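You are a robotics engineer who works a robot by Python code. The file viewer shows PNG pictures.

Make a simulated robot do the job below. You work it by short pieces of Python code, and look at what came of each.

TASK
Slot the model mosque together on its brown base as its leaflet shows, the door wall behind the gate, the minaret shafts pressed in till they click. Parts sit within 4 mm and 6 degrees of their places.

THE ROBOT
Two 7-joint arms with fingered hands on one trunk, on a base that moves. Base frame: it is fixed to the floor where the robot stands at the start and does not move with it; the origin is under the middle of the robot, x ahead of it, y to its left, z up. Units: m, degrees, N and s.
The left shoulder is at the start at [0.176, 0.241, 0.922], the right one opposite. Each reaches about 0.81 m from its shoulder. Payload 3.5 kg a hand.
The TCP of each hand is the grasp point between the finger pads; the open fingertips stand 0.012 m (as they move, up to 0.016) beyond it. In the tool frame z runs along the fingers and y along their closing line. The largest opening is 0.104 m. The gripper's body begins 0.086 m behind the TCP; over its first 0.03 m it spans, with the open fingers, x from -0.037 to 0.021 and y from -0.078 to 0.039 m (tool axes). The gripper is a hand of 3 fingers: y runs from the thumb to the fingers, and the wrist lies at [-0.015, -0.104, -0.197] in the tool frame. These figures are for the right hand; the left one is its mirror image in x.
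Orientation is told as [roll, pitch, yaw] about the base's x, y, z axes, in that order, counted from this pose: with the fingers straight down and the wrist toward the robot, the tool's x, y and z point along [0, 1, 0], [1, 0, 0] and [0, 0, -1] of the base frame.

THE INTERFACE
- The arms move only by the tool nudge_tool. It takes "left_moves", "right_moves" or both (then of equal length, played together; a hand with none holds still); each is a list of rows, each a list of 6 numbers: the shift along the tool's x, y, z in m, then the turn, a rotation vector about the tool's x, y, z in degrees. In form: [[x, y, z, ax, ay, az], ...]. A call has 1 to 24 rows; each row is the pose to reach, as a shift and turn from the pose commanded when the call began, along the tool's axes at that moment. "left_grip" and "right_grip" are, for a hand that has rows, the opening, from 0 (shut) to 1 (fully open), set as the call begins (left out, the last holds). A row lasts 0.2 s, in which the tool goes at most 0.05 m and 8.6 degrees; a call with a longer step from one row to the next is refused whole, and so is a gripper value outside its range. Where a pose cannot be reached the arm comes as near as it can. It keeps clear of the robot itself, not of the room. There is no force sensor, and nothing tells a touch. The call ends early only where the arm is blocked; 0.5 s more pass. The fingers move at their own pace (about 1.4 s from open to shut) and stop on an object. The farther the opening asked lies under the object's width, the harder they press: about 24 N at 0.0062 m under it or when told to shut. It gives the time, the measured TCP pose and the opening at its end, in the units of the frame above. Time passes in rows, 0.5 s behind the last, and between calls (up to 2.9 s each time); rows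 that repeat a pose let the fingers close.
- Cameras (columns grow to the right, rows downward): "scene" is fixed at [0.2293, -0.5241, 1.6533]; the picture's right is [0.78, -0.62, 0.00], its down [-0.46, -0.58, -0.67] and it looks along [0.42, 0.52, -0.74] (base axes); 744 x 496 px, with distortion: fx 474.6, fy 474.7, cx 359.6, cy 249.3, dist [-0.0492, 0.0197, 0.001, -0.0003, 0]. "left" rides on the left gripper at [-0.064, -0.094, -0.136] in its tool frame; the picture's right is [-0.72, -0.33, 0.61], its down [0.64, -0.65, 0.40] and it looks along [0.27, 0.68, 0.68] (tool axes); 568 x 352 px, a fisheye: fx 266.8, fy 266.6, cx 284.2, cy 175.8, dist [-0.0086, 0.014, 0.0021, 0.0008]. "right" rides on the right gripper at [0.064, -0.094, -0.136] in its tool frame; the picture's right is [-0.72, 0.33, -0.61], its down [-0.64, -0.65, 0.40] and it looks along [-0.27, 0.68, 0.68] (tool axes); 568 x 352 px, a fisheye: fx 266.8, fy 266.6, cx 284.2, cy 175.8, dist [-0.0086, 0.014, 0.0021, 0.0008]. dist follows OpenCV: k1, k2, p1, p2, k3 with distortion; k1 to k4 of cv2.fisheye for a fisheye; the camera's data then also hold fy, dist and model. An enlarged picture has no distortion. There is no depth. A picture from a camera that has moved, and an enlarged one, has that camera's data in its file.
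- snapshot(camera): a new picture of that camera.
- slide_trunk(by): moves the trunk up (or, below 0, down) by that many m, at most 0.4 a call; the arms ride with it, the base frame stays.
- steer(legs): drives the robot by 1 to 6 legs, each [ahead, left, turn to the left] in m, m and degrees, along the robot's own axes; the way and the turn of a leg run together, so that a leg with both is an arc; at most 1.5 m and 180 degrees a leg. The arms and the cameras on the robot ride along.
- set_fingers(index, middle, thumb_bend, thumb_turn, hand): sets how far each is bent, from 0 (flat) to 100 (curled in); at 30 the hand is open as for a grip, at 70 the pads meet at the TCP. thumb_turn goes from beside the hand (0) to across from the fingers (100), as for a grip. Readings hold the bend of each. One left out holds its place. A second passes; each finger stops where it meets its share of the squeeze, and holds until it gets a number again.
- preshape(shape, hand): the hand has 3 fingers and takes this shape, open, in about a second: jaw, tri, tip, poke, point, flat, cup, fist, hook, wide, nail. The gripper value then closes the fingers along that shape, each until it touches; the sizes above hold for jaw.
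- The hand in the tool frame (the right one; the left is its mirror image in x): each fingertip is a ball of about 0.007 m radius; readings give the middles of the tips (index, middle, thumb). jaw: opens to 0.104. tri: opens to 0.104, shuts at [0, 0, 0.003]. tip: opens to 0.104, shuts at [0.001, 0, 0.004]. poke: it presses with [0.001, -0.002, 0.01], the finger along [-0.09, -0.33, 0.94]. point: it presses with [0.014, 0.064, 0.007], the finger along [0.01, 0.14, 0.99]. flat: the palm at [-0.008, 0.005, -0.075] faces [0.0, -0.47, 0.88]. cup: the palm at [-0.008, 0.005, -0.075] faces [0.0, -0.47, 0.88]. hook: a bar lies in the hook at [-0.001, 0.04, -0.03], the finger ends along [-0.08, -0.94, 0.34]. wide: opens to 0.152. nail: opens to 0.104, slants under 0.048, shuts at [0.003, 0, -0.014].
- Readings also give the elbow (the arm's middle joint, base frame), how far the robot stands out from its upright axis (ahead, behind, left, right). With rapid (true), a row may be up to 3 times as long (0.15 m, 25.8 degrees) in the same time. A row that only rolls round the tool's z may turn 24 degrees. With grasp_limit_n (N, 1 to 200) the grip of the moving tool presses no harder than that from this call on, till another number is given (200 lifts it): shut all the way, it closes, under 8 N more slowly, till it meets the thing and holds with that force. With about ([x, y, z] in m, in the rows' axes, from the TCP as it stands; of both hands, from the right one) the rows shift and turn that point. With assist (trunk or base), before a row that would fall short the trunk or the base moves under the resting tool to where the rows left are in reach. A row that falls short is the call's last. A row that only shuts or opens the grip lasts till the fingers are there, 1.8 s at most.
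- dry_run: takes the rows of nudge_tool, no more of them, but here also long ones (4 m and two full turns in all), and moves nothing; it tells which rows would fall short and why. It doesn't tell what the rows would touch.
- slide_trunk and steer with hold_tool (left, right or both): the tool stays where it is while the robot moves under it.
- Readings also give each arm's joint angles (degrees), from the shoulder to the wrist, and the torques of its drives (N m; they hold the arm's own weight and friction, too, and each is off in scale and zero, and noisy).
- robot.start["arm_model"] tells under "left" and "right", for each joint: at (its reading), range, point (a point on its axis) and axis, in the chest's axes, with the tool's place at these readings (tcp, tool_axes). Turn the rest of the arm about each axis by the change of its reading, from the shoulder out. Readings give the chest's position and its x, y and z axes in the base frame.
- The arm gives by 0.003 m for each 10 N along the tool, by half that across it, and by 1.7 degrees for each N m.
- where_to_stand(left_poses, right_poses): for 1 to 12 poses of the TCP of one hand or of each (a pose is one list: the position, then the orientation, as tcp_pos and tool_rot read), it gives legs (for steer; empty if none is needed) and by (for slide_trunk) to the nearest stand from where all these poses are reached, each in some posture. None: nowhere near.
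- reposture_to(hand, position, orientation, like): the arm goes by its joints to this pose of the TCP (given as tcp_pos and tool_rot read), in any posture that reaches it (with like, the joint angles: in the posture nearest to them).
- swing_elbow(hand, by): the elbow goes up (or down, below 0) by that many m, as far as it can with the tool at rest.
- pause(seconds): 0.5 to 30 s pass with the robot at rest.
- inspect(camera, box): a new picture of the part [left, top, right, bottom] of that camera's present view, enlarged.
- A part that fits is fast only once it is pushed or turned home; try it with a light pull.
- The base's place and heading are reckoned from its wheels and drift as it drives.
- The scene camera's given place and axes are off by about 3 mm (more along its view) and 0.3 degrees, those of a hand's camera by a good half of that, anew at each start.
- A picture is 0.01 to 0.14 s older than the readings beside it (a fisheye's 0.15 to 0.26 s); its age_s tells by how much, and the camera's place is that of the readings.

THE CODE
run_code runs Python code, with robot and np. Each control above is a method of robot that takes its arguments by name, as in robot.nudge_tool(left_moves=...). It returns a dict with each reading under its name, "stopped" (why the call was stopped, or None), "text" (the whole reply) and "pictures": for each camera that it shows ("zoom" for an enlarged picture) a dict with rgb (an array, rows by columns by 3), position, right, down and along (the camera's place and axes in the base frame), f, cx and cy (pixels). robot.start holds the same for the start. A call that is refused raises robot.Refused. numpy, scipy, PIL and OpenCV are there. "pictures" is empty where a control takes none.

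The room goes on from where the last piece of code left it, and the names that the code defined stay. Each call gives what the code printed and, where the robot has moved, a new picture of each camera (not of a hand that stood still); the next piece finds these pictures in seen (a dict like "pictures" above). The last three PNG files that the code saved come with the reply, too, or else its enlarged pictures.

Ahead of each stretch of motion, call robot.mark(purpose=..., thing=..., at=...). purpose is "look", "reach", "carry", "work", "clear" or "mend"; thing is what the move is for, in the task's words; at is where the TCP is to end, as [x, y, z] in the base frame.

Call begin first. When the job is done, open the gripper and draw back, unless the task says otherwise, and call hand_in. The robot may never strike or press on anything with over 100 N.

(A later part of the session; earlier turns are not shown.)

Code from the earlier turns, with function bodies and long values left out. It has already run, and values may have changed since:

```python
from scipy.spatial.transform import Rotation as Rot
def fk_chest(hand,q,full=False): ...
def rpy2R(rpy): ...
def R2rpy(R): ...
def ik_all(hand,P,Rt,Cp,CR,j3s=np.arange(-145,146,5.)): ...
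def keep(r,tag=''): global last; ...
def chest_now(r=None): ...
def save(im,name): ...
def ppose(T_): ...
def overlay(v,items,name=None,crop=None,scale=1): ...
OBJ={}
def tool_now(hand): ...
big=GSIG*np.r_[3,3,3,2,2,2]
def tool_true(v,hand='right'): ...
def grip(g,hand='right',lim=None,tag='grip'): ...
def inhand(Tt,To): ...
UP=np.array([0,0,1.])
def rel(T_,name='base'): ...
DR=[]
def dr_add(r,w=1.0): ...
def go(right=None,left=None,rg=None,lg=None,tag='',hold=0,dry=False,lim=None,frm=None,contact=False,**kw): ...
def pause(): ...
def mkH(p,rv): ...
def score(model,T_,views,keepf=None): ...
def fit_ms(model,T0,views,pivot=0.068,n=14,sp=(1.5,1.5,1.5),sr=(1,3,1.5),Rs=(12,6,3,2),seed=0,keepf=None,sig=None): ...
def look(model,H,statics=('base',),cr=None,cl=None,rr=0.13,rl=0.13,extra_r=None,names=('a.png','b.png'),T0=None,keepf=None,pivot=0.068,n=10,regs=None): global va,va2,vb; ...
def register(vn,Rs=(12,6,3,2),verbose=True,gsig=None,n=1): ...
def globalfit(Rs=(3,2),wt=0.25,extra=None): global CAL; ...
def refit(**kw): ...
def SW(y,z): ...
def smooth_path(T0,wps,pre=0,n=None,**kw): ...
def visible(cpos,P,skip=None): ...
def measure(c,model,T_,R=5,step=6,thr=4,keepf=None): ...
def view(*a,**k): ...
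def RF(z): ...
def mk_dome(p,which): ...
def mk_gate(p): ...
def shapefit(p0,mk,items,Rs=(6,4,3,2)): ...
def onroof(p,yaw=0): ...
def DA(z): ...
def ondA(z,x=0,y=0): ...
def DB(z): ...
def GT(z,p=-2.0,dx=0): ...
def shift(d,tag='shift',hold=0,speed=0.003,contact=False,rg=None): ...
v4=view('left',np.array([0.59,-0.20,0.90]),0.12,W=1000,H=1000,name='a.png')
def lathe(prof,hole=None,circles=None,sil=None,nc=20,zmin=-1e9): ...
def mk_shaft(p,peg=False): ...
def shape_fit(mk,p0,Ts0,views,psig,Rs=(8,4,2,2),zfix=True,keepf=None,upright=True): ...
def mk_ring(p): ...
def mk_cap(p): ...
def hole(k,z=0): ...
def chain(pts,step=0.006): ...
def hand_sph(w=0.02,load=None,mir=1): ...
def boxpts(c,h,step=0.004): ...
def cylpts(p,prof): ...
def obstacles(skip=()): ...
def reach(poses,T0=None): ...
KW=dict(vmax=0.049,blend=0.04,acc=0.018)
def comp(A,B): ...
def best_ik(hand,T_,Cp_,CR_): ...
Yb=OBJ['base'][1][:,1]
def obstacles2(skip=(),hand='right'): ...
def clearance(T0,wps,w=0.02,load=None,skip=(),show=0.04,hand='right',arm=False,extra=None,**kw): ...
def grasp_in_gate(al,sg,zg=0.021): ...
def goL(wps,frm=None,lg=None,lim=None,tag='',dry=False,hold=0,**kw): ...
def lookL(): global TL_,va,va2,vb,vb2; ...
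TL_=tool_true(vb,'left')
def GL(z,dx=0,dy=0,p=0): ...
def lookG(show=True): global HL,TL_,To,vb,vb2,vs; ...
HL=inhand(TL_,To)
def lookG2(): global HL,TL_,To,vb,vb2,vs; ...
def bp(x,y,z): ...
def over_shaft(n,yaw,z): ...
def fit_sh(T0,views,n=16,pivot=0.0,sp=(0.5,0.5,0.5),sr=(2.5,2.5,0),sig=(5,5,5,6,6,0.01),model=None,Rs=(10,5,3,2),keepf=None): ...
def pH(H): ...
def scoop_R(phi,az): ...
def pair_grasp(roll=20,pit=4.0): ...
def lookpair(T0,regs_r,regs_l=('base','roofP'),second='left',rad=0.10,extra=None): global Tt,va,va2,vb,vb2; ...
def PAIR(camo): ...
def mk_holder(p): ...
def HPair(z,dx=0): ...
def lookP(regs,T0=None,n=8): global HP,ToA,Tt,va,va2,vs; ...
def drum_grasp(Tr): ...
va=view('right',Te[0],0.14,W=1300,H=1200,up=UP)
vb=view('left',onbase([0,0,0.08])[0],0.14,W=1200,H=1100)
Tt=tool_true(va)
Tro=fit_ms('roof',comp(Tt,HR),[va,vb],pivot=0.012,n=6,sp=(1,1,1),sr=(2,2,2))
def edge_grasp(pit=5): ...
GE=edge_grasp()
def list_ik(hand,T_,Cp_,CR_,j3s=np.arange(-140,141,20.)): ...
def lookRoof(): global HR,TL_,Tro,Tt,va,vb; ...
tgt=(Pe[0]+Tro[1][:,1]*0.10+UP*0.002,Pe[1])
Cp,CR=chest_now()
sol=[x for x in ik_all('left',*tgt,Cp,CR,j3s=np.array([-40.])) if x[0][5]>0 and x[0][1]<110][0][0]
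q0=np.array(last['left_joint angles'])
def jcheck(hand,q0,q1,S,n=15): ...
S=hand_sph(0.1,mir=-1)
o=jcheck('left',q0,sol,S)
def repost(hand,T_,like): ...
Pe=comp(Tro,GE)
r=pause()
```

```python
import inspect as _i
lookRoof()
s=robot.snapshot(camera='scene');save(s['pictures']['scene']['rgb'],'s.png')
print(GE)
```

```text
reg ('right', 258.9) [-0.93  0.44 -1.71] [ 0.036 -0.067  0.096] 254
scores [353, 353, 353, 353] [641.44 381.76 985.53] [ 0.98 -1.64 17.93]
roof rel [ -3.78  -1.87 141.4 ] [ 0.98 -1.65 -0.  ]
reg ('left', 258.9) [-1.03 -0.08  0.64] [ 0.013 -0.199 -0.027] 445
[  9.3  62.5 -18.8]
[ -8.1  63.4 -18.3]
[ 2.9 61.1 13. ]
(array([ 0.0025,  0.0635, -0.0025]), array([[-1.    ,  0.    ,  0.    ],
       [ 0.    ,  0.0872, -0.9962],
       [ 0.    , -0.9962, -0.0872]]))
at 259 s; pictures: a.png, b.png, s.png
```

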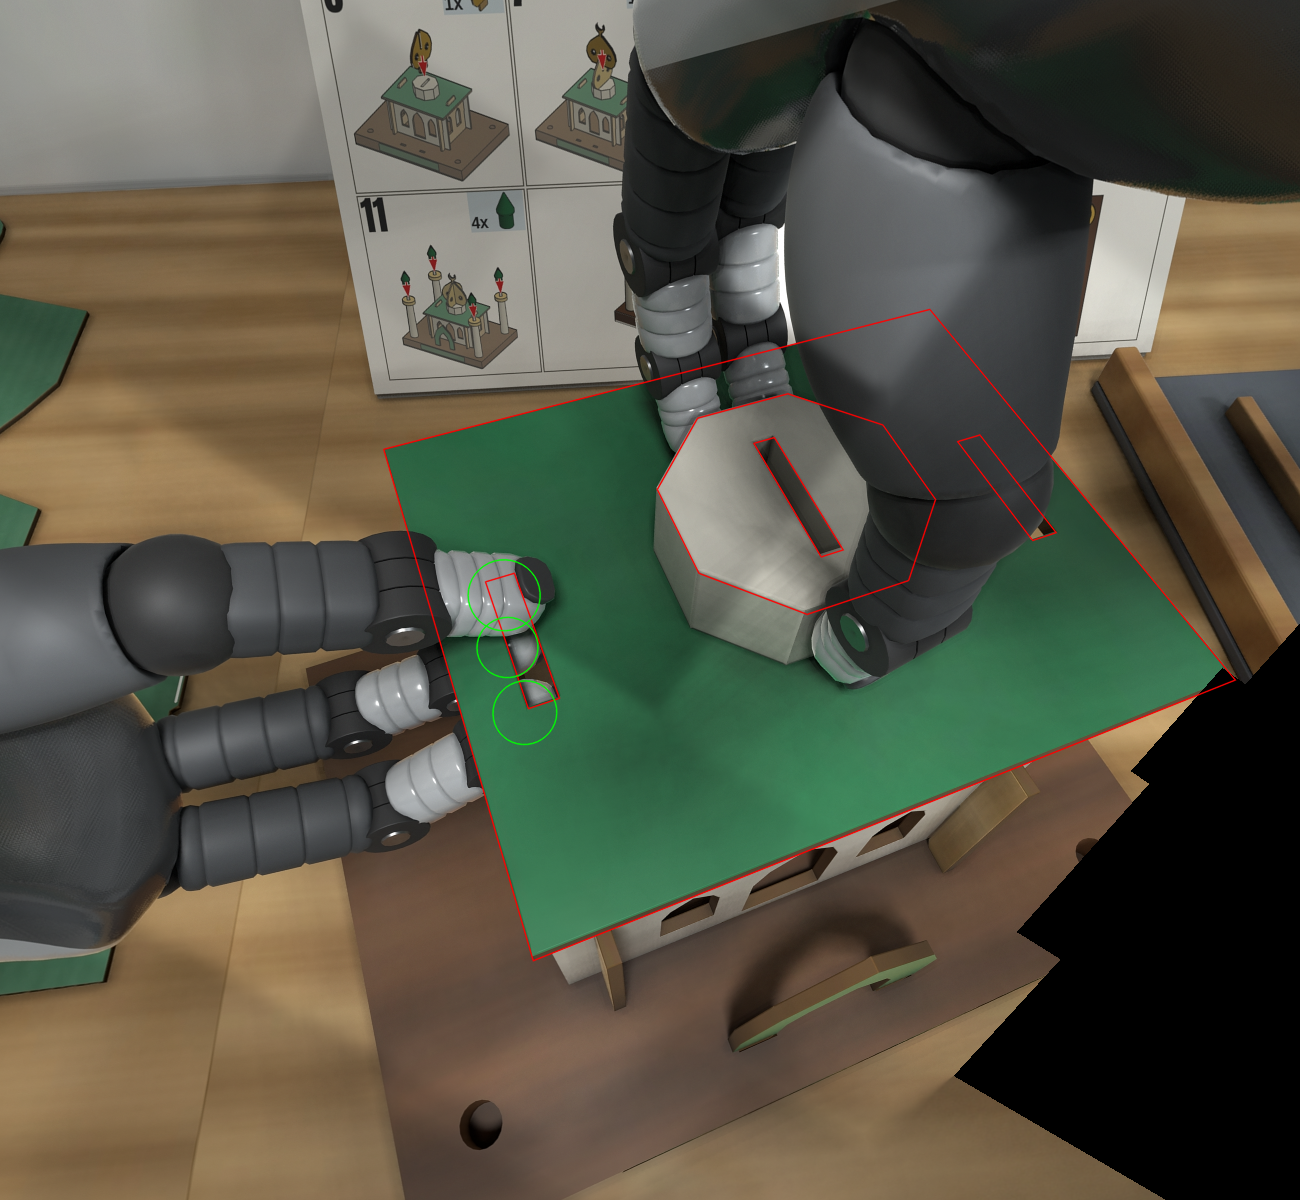

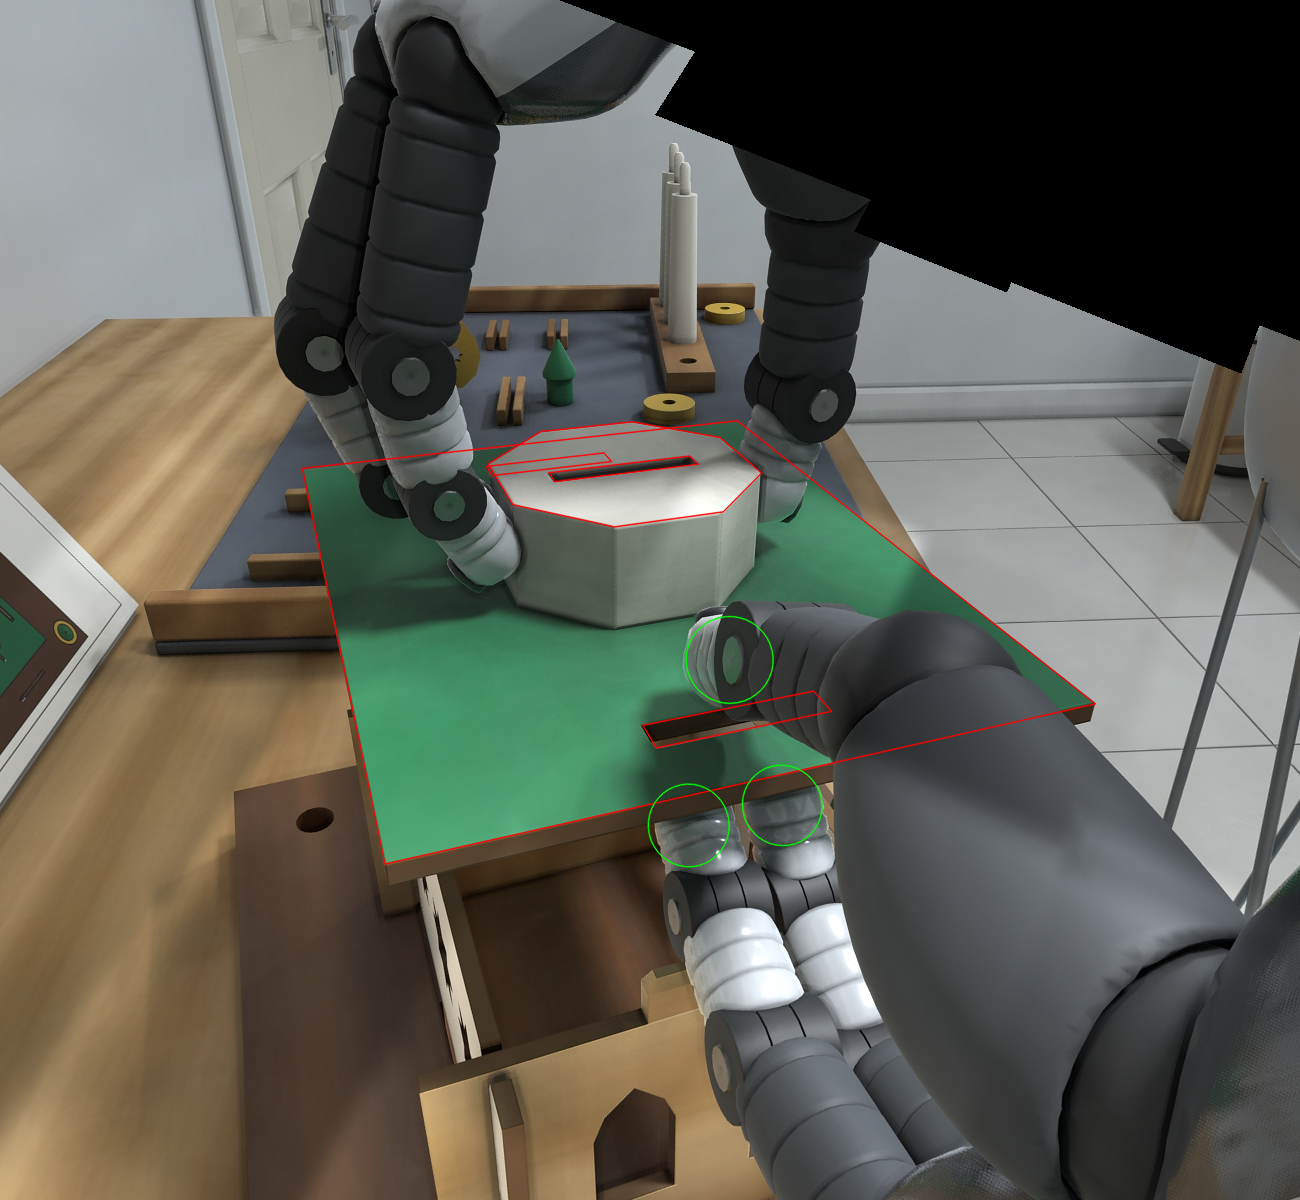

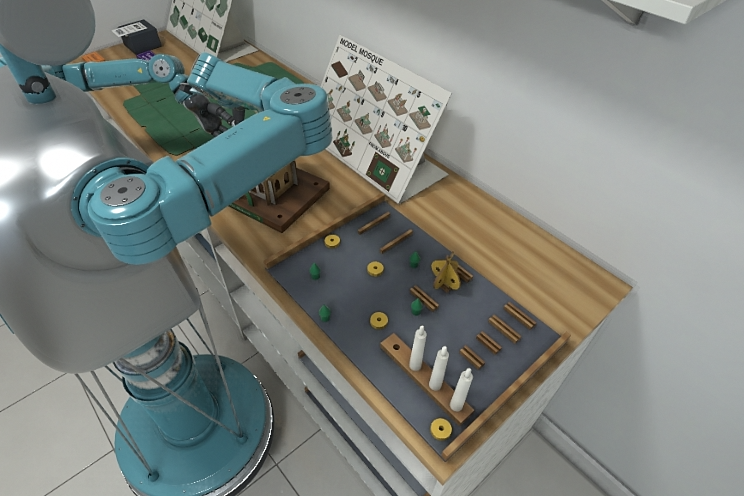

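```python
robot.mark(purpose='mend',thing='roof (used as a scoop for the fallen shaft)',at=[float(x) for x in TL_[0]-Tro[1][:,1]*0.002])
goL([(TL_[0]-Tro[1][:,1]*0.0022+Tro[1][:,0]*0.0005,TL_[1])],frm=TL_,vmax=0.003,acc=0.004)
grip(0.0,hand='left',lim=200)
pause()
lookRoof()
print(last['left_fingertips'],last['left_width'],last['left_bend'])
```

```text
left t 259.4 rows 1 stopped None at [627.2 442.6 983.8] [-16.36  83.76  91.98] err [1.  0.1 0.7] [-0.08  0.02  0.06] w 0.0169 q [42.5, 62.1, -45.8, 115.2, -83.7, 55.7, -44.2] tq [8.71, 5.55, 5.24, 2.19, 0.19, -0.58, -0.05] elbow [0.3108, 0.757, 1.1014]
t 260.5 w 0.0 [69.0, 71.0, 70.0, 100.0] [[-0.0048, 0.0045, 0.004], [0.0113, 0.0054, 0.0029], [-0.0004, -0.0093, 0.0027]] [0.6268, 0.4442, 0.9847] [-16.8, 83.7, 91.7]
reg ('right', 261.0) [-1.31  0.35 -1.86] [ 0.072 -0.149  0.107] 253
scores [356, 356, 356, 356] [641.5  381.61 985.55] [ 0.65 -1.73 17.9 ]
roof rel [ -3.77  -2.03 141.43] [ 0.66 -1.73 -0.03]
reg ('left', 261.0) [-2.38 -0.39 -0.06] [ 0.104 -0.272 -0.073] 437
[ 9.3 60.  -6.6]
[-6.9 60.9 -8. ]
[ 4.1 59.4  3.7]
[[-0.0064, 0.0035, 0.0034], [0.0098, 0.0049, 0.0025], [-0.0012, -0.0069, 0.003]] 0.0 [70.0, 71.0, 70.0, 100.0]
at 261 s; pictures: scene, left, a.png, b.png
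```

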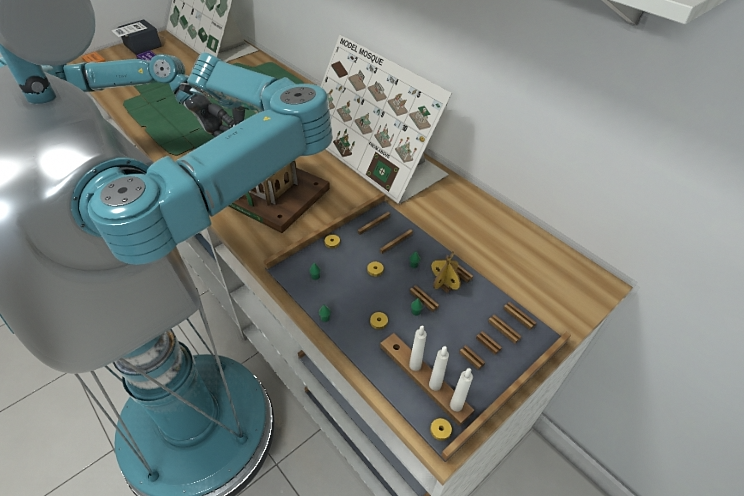

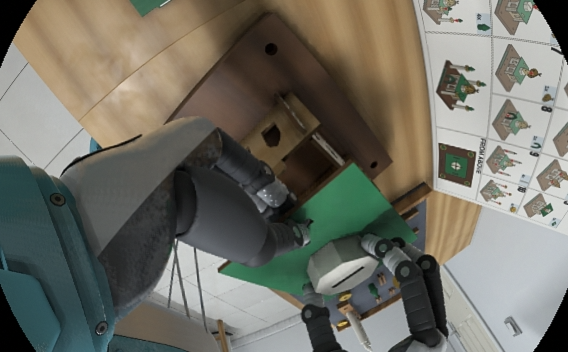

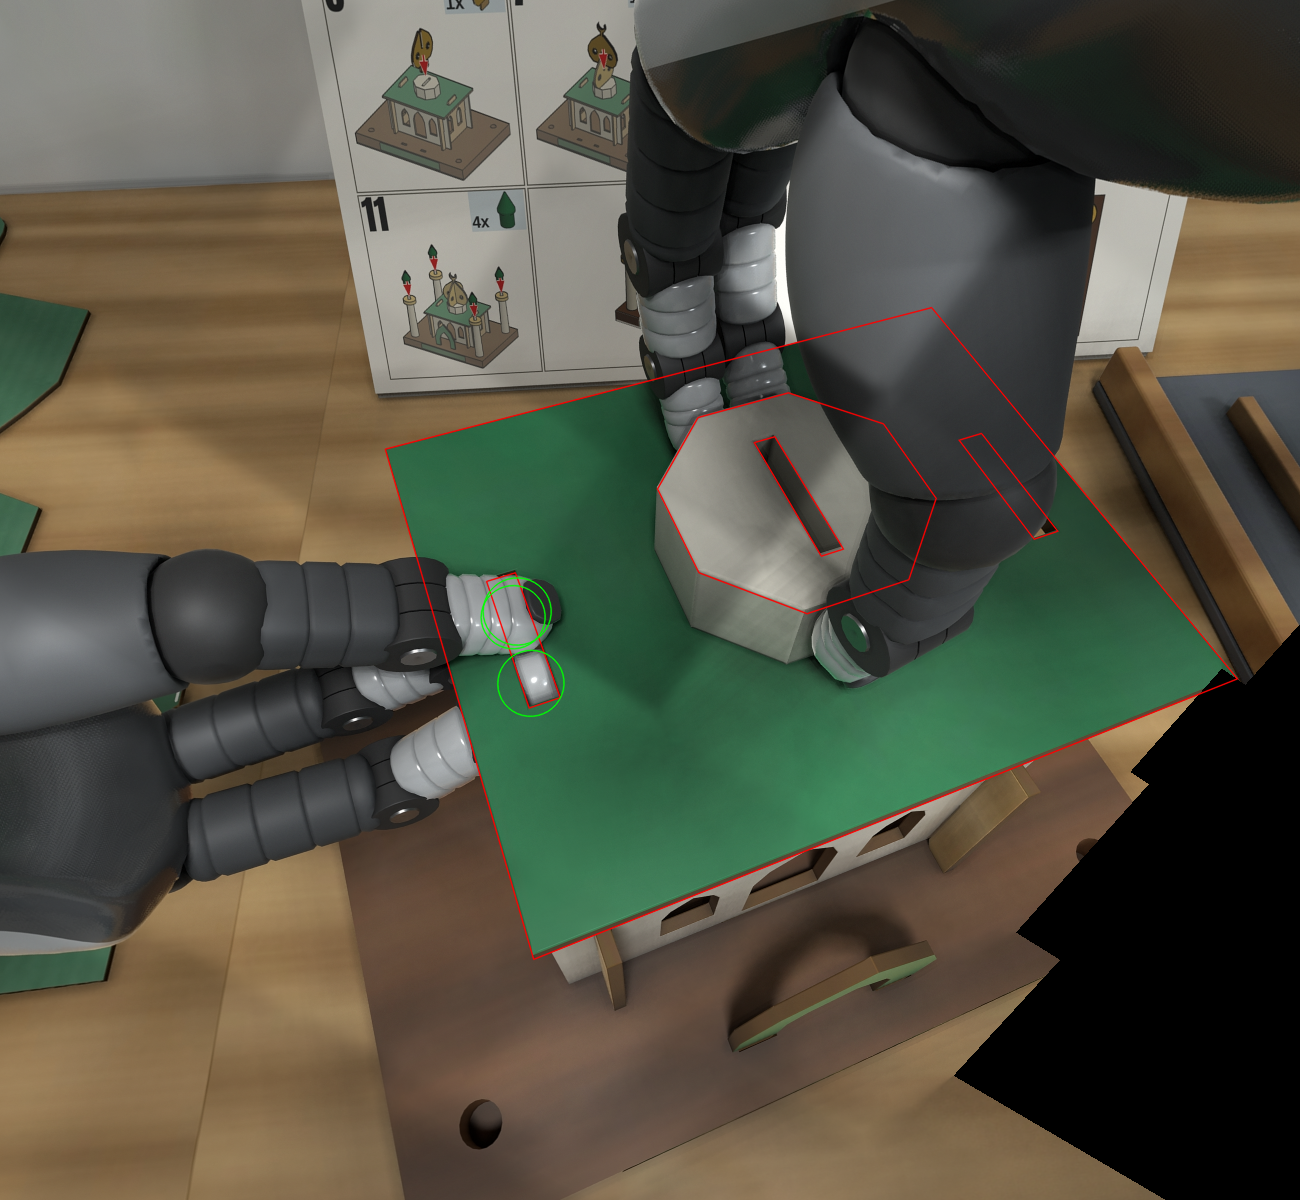

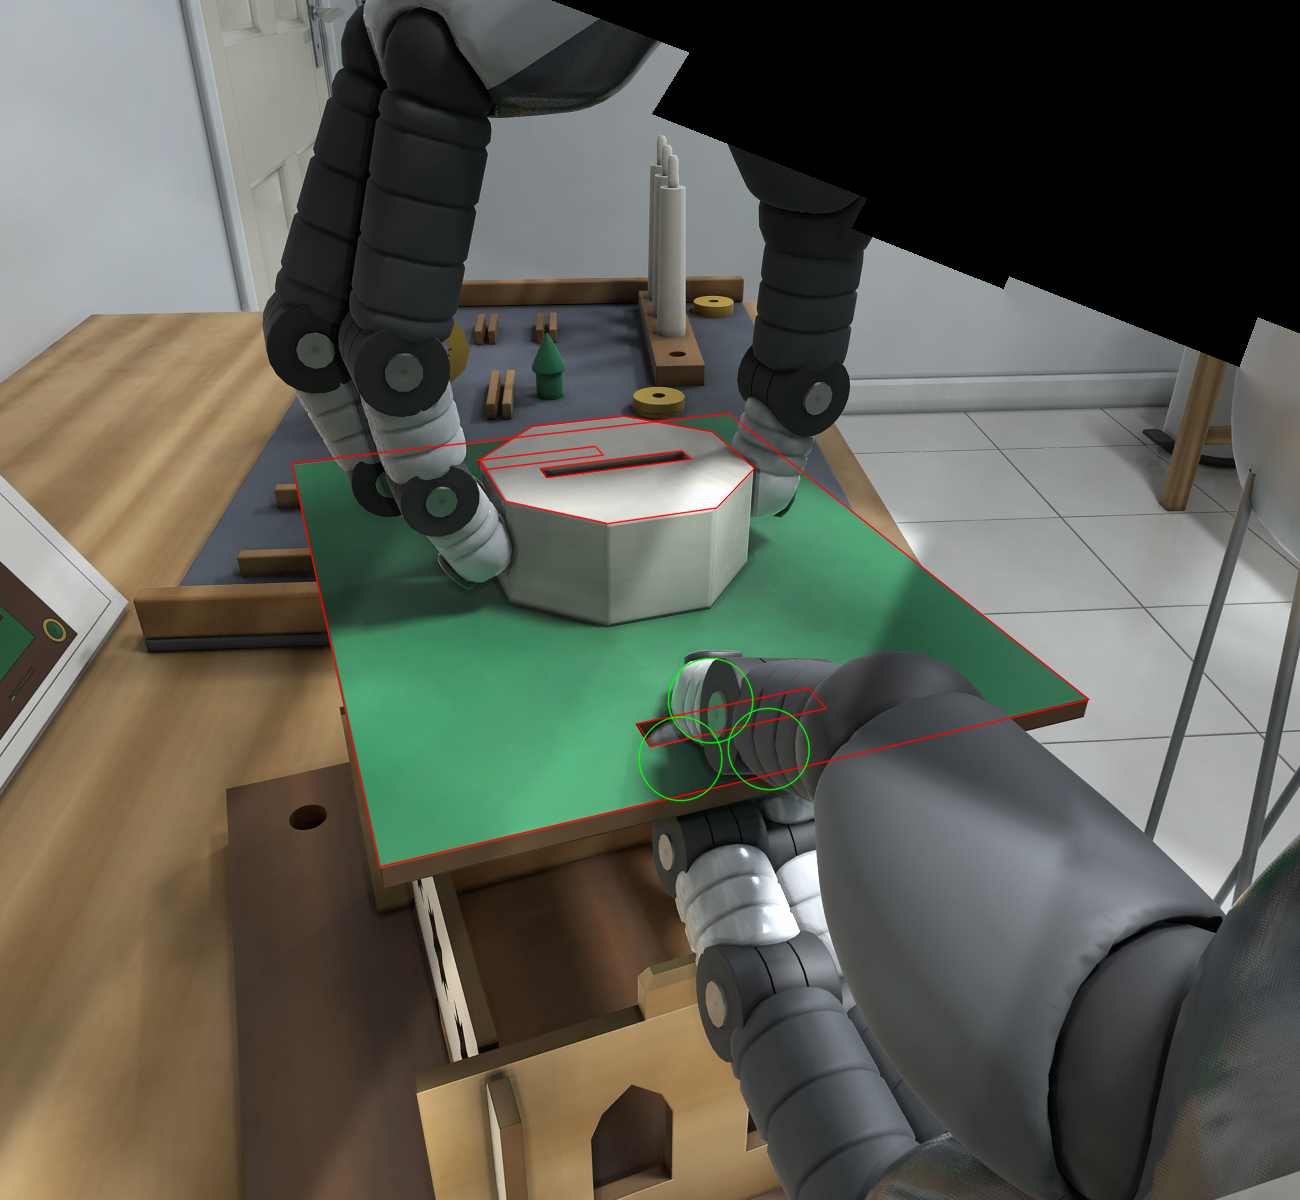

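```python
HL0=inhand(TL_,Tro)
grip(0.58,hand='right')
pause()
def lookRoof2(Tguess):
    global va,vb,Tt,TL_,Tro,HL
    va=view('right',Tguess[0]+Tguess[1][:,1]*0.03,0.14,W=1300,H=1200,up=UP);register([(va,['base','gateP'])],gsig=big);Tt=tool_true(va)
    vb=view('left',Tguess[0]+Tguess[1][:,1]*0.02,0.13,W=1300,H=1200,up=UP);register([(vb,['base'])],gsig=big,n=4);TL_=tool_true(vb,'left')
    Tro=fit_ms('roof',Tguess,[va,vb],pivot=0.012,n=8,sp=(1,1,2),sr=(3,1,1));OBJ['roofH']=Tro;HL=inhand(TL_,Tro);print('roof rel',*ppose(rel(Tro)));print('in hand',*ppose(HL))
    tips=np.array(last['left_fingertips'])
    for t in tips: print(np.round(Tro[1].T@(TL_[0]+TL_[1]@t-Tro[0])*1000,1))
    save(overlay(va,[('roof',Tro)]),'a.png');save(overlay(vb,[('roof',Tro)]),'b.png')
print('in hand before',*ppose(HL0))
lookRoof2(Tro)
print(last['left_fingertips'],last['left_width'],last['left_bend'])
```

```text
t 262.3 w 0.0605 [46.0, 47.0, 47.0, 100.0] [[0.006, 0.0368, 0.0034], [-0.0107, 0.0365, 0.0044], [-0.0002, -0.0379, 0.0031]] [0.6436, 0.3851, 1.0031] [0.0, 0.0, 17.8]
in hand before [ 3.15 -8.73 62.44] [-95.34  -0.27 179.75]
reg ('right', 262.8) [-1.2   0.4  -1.74] [ 0.06  -0.143  0.059] 246
reg ('left', 262.8) [-1.1  -0.97 -1.2 ] [0.001 0.009 0.043] 122
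scores [648, 647, 647, 633, 366, 337] [642.69 381.36 983.63] [ 2.5  -2.42 18.13]
roof rel [ -2.72  -2.63 139.5 ] [ 2.5  -2.42  0.2 ]
in hand [ 3.08 -7.69 61.92] [ -93.57   -0.08 -179.35]
[ 9.3 59.1 -7.6]
[-6.9 60.1 -8.8]
[ 4.2 58.9  2.8]
[[-0.0064, 0.0035, 0.0034], [0.0098, 0.0049, 0.0025], [-0.0012, -0.0069, 0.003]] 0.0 [70.0, 71.0, 70.0, 100.0]
at 263 s; pictures: scene, right, a.png, b.png
```

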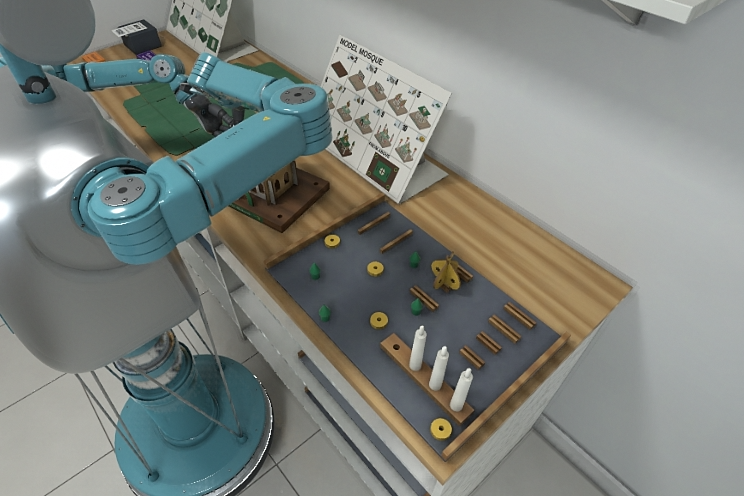

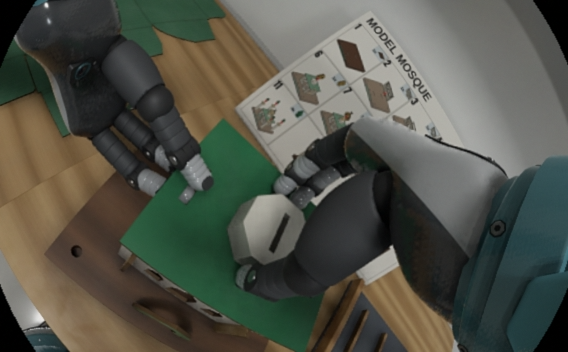

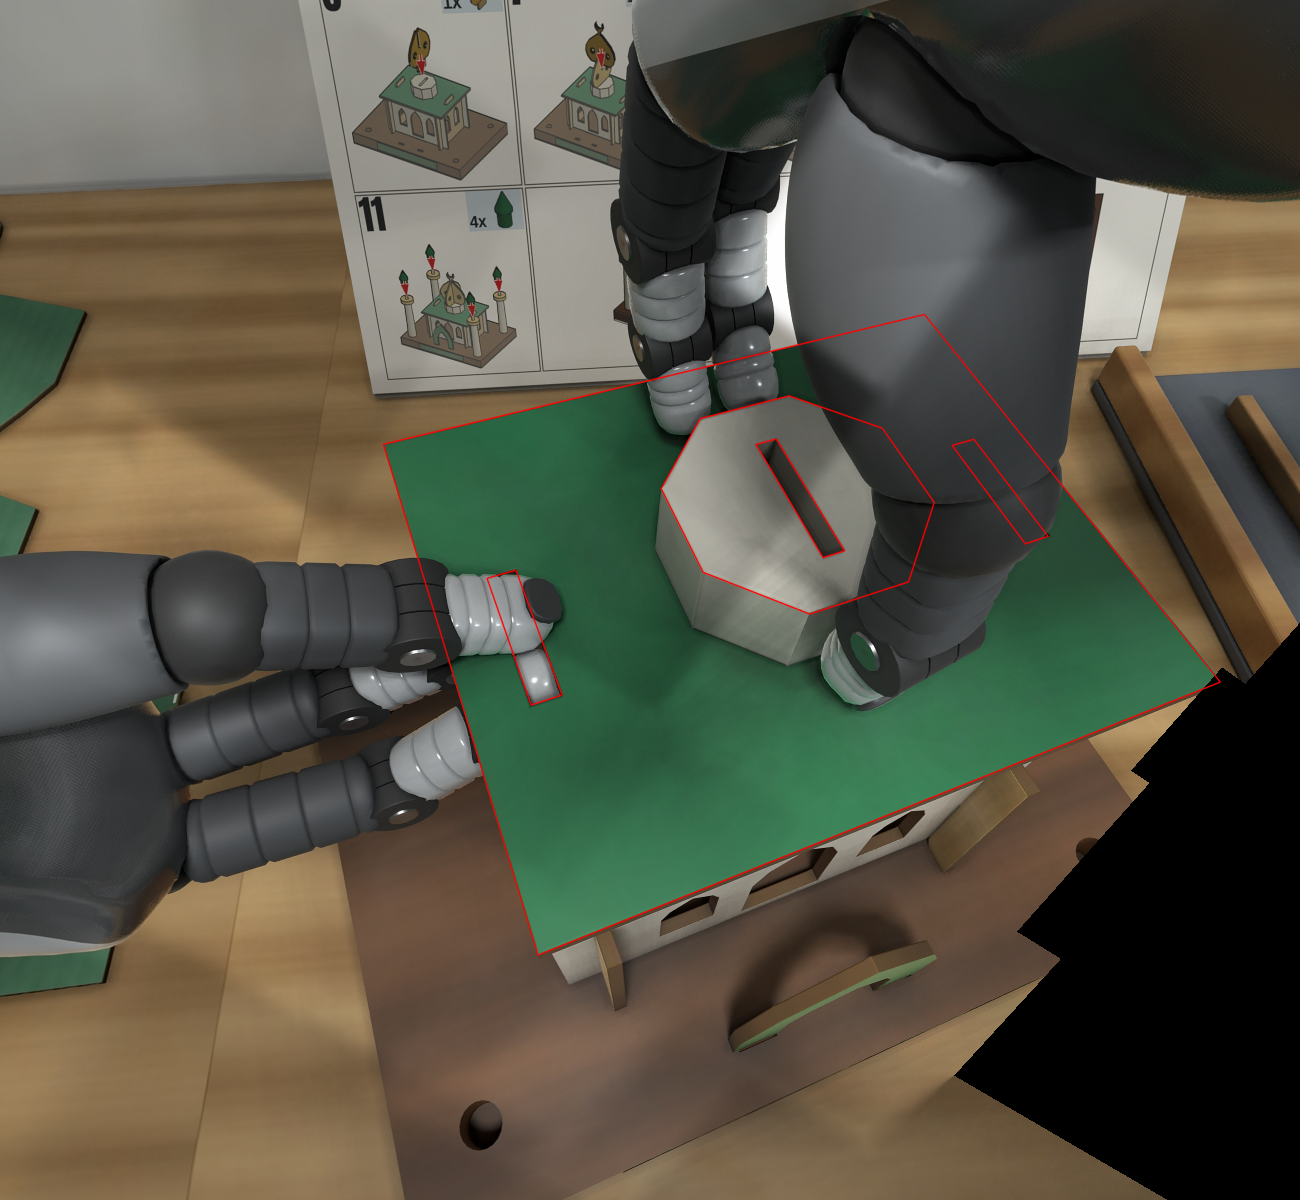

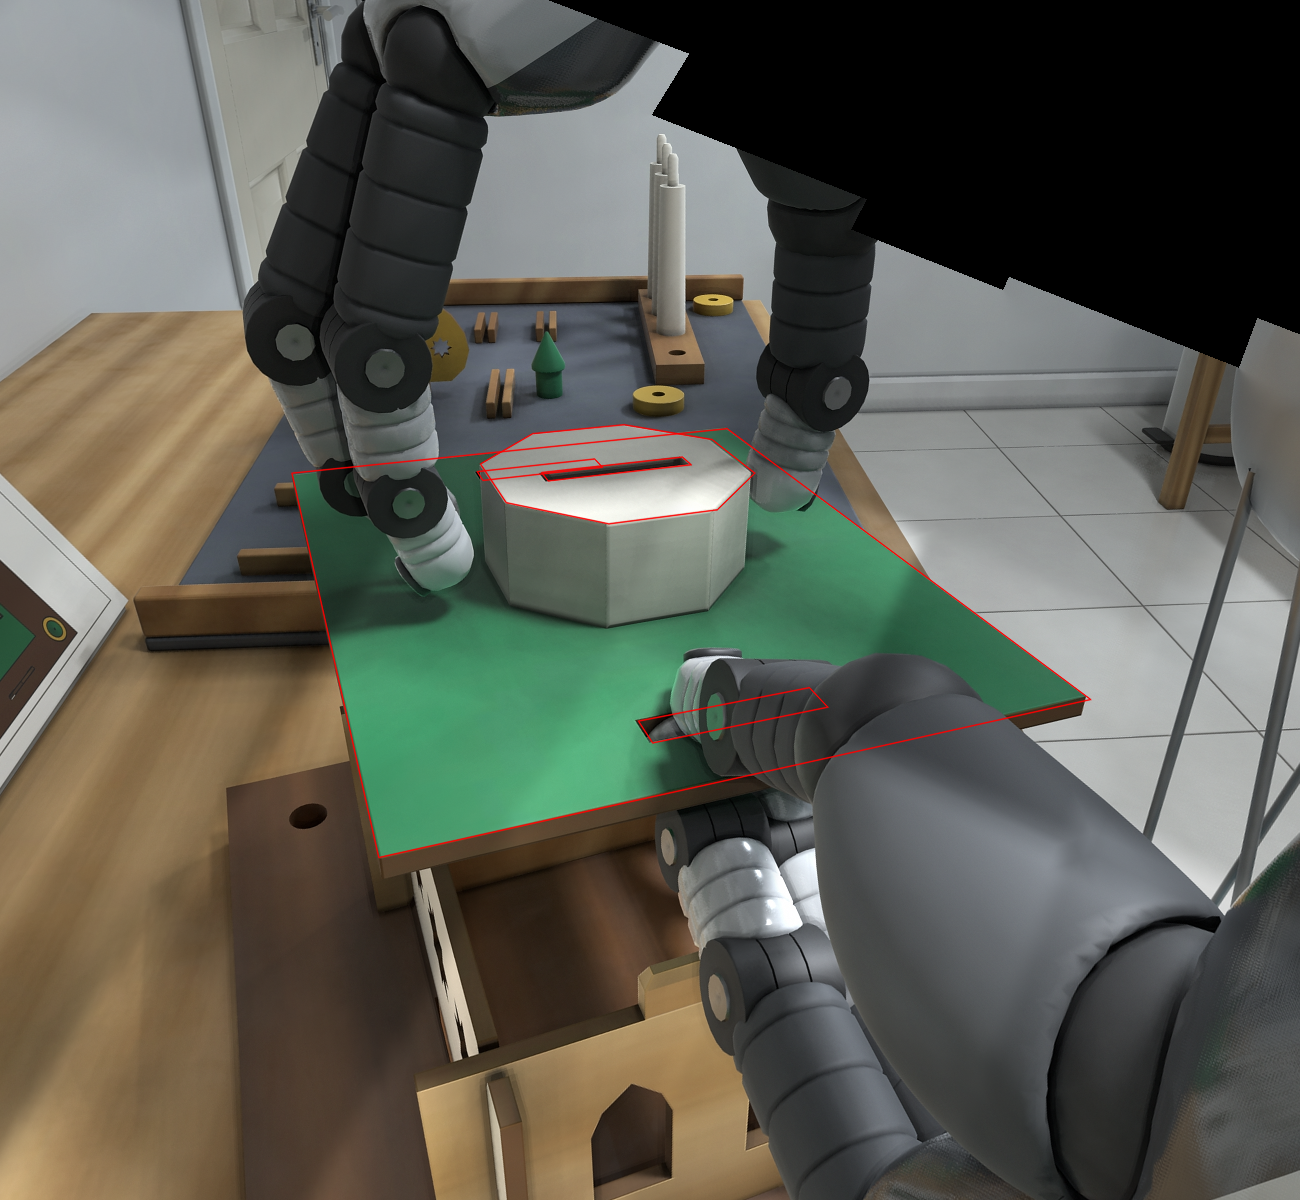

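```python
keep(robot.pause(seconds=4.0),'pause')
lookRoof2(Tro)
print(last['left_fingertips'],last['left_width'],last['left_bend'])
```

```text
reg ('right', 266.8) [-1.27  0.22 -1.63] [ 0.082 -0.161  0.076] 253
reg ('left', 266.8) [-1.07 -0.97 -1.23] [0.005 0.006 0.028] 123
scores [651, 651, 650, 649, 629, 400] [642.35 381.24 983.54] [ 2.61 -1.41 17.95]
roof rel [ -3.08  -2.64 139.42] [ 2.62 -1.42  0.02]
in hand [ 3.43 -7.65 61.94] [-93.46  -0.35 179.67]
[ 9.5 59.2 -7.5]
[-6.5 60.2 -8.3]
[ 4.3 58.9  2.8]
[[-0.0064, 0.0035, 0.0034], [0.0096, 0.0042, 0.0023], [-0.0012, -0.0069, 0.003]] 0.0 [70.0, 71.0, 70.0, 100.0]
at 267 s; pictures: scene, a.png, b.png
```

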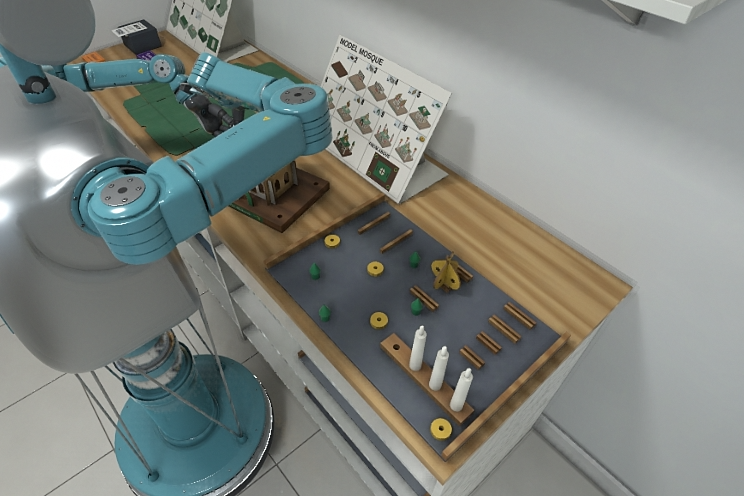

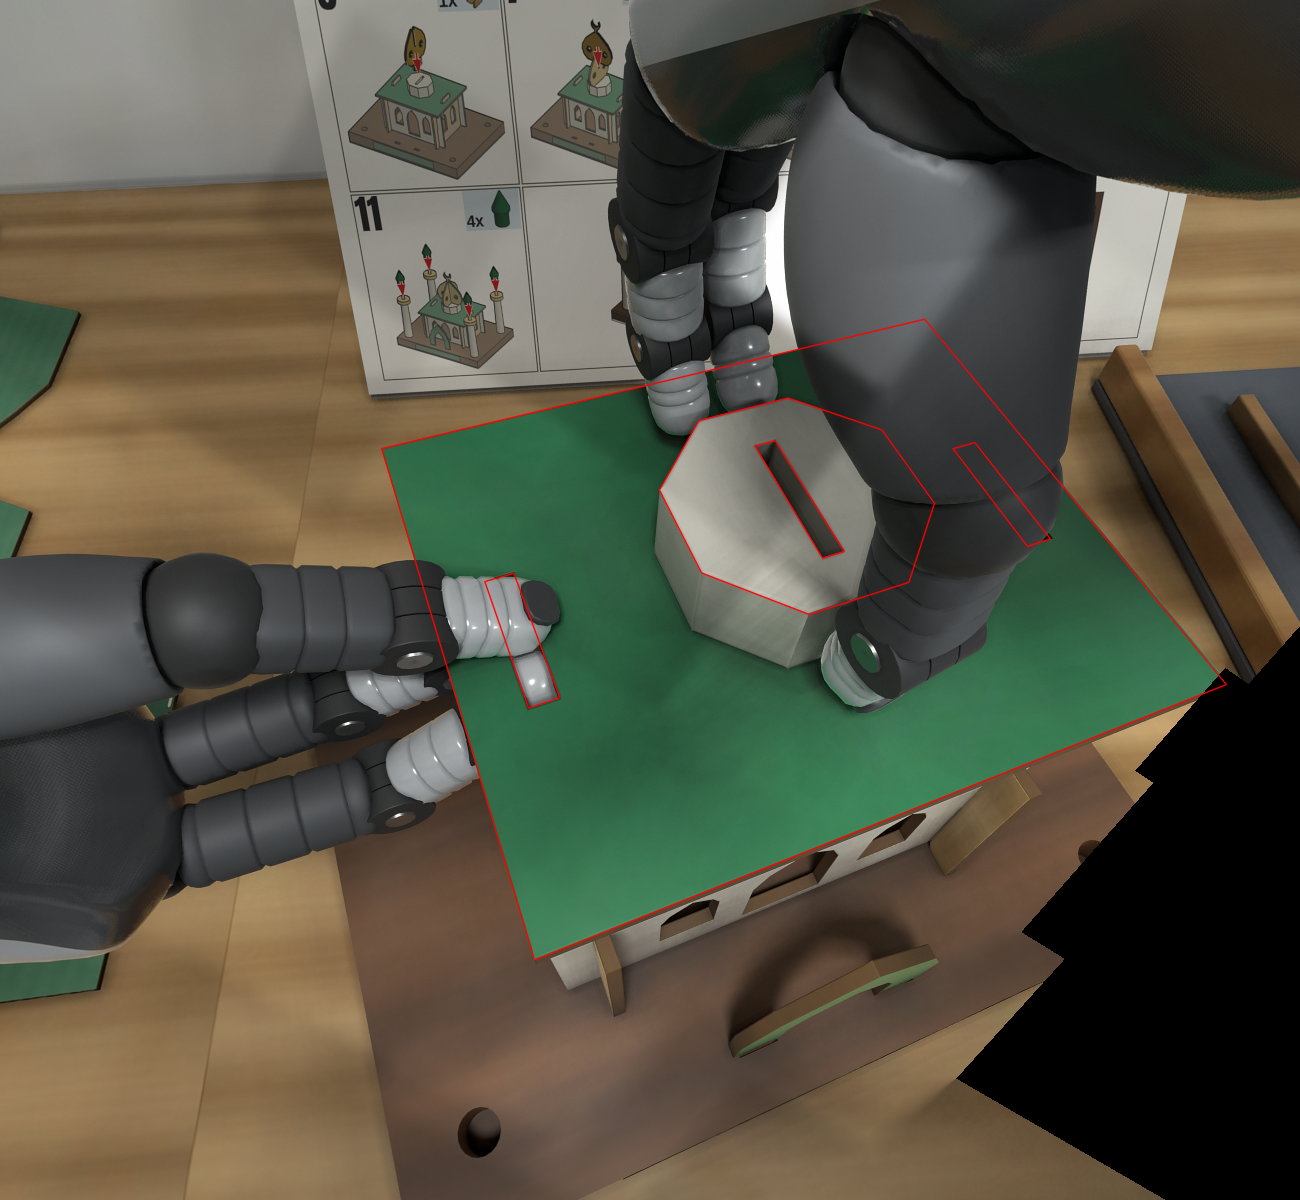

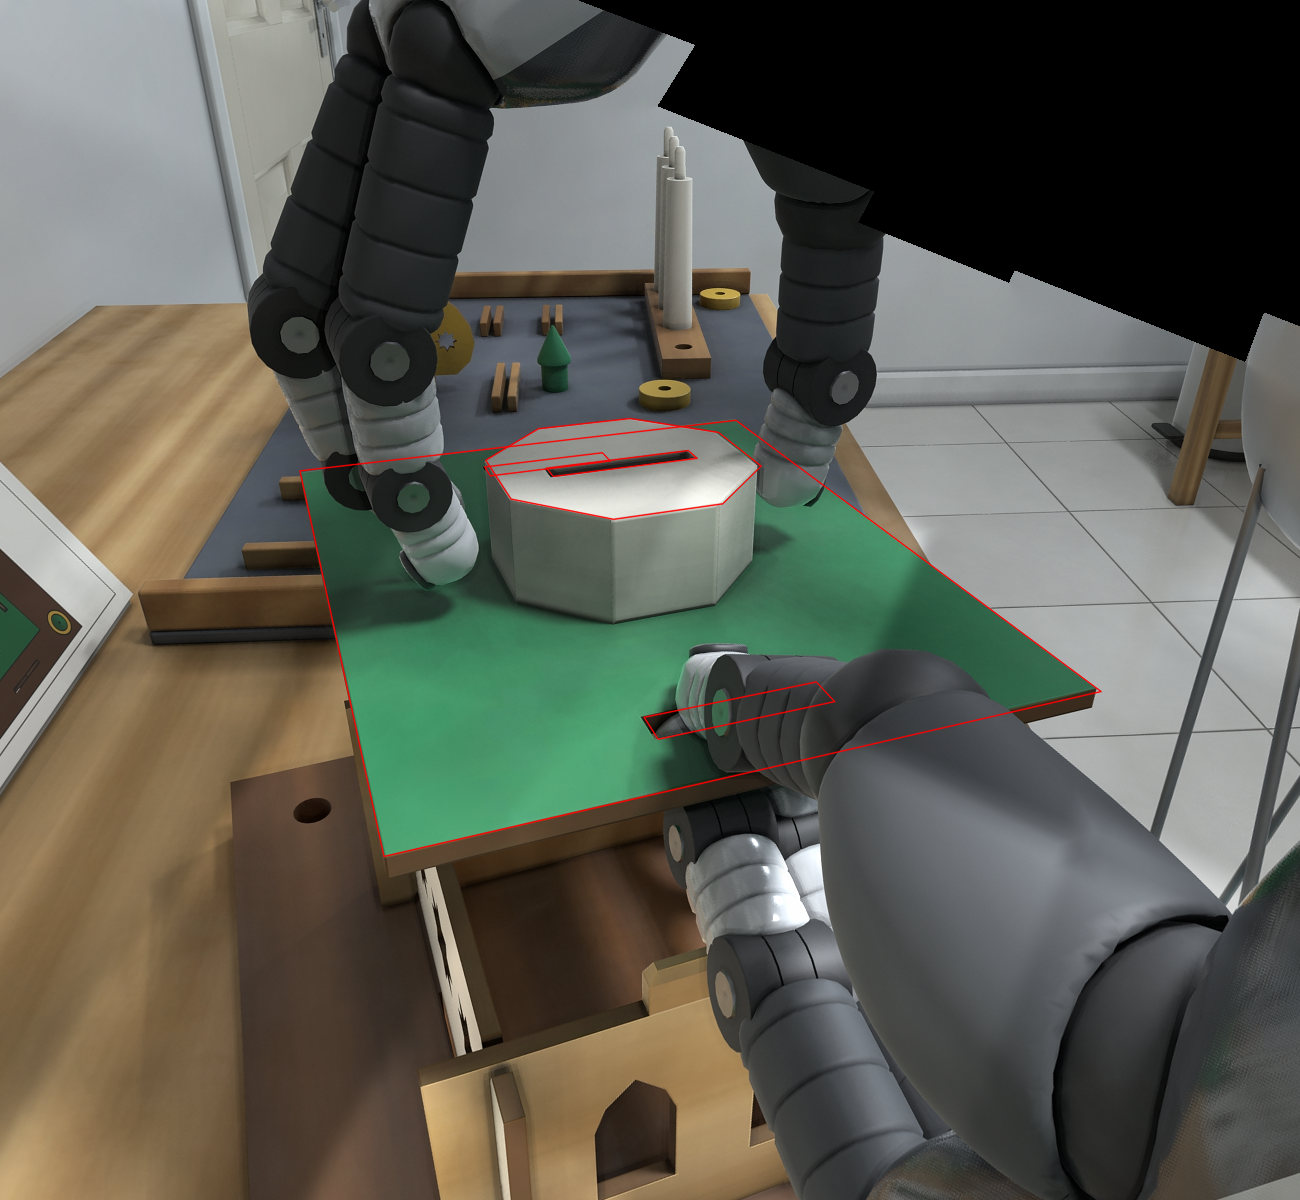

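```python
Tn=tool_now('right')
R0=Tn[1]
wps=[(Tn[0]+np.array([0,0,0.045]),R0),(np.array([0.67,0.20,1.07]),rpy2R([0,0,0])),(np.array([0.65,-0.12,1.07]),rpy2R([0,0,-25])),(np.array([0.52,-0.36,1.06]),rpy2R([0,0,-55])),(np.array([0.36,-0.46,1.02]),rpy2R([0,0,-80]))]
go(right=wps,frm=Tn,dry=True,**KW)
clearance(Tn,wps,w=0.06,skip=('roofH',),**KW)
print(robot.start['text'][:3000])
for j in robot.start['arm_model']['left']['joints'] if isinstance(robot.start['arm_model']['left'],dict) and 'joints' in robot.start['arm_model']['left'] else []: print(j)
print(robot.start['arm_model']['left'])
```

```text
rows 24 every row is in reach
right fingertips at the last pose, as now bent (base frame): [[0.372, -0.495, 1.013], [0.355, -0.498, 1.013], [0.353, -0.422, 1.014]]
clear: {'dome': (5, 0, [0, -37, 2])} rows 24
clock: 0.0
left_tcp_pos: [0.4876, 0.2354, 1.0852]
left_tool_rot: [0.1, 0.0, 0.0]
left_width: 0.1037
left_shape: jaw
left_bend: [30.0, 30.0, 30.0, 97.0]
left_fingertips: [[-0.0053, 0.0583, 0.0026], [0.0115, 0.0591, 0.0036], [-0.0004, -0.0592, 0.0021]]
left_joint angles: [160.7, 47.1, -68.8, 100.4, 100.8, -115.2, 56.7]
left_joint torques: [7.58, -3.64, 2.96, -2.02, -0.43, 0.3, 0.0]
left_elbow: [0.3295, 0.4393, 1.0861]
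right_tcp_pos: [0.4398, -0.179, 1.0546]
right_tool_rot: [0.0, 0.0, 0.0]
right_width: 0.1038
right_shape: jaw
right_bend: [30.0, 30.0, 30.0, 97.0]
right_fingertips: [[0.005, 0.0581, 0.0034], [-0.0105, 0.0593, 0.0043], [0.0006, -0.0586, 0.0024]]
right_joint angles: [160.3, 42.9, -64.8, 112.8, -72.1, 115.2, -104.9]
right_joint torques: [7.56, -2.41, 2.61, -2.7, -0.53, -0.18, 0.12]
right_elbow: [0.3404, -0.4292, 1.0979]
trunk travel left (down, up): [-0.025, 0.729]
robot x, y, heading: [-0.002, -0.0027, 0.3]
stands out: [0.564, 0.24, 0.517, 0.498]
chest position: [0.1585, -0.0002, 0.9315]
chest axes: [[0.8984, 0.0, -0.4392], [0.0, 1.0, 0.0], [0.4392, 0.0, 0.8984]]
{'at': [160.65, 47.13, -68.79, 100.43, 100.8, -115.17, 56.7], 'range': [[-66.0, 170.0], [-23.0, 147.0], [-147.0, 147.0], [2.0, 144.0], [-164.0, 164.0], [-115.0, 115.0], [-172.0, 172.0]], 'point': [[0.02, 0.1735, 0.0], [0.02, 0.2405, 0.0], [0.0404, 0.3068, 0.0581], [0.0847, 0.4433, 0.2156], [0.0767, 0.3933, 0.2943], [0.0476, 0.2501, 0.4147], [0.0966, 0.2501, 0.3897]], 'axis': [[0.0, -1.0, 0.0], [-0.9435, 0.0, 0.3313], [-0.2254, -0.7329, -0.6419], [0.9675, -0.2462, -0.0587], [0.1539, 0.7565, -0.6357], [-0.3787, -0.549, -0.7451], [-0.8915, -0.0001, 0.4531]], 'slides': [False, False, False, False, False, False, False], 'tcp': [0.2281, 0.2351, 0.2833], 'tool_axes': [[-0.0001, 1.0, 0.0], [0.8983, 0.0, 0.4393], [0.4393, 0.0001, -0.8983]]}
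at 267 s; pictures: scene
```

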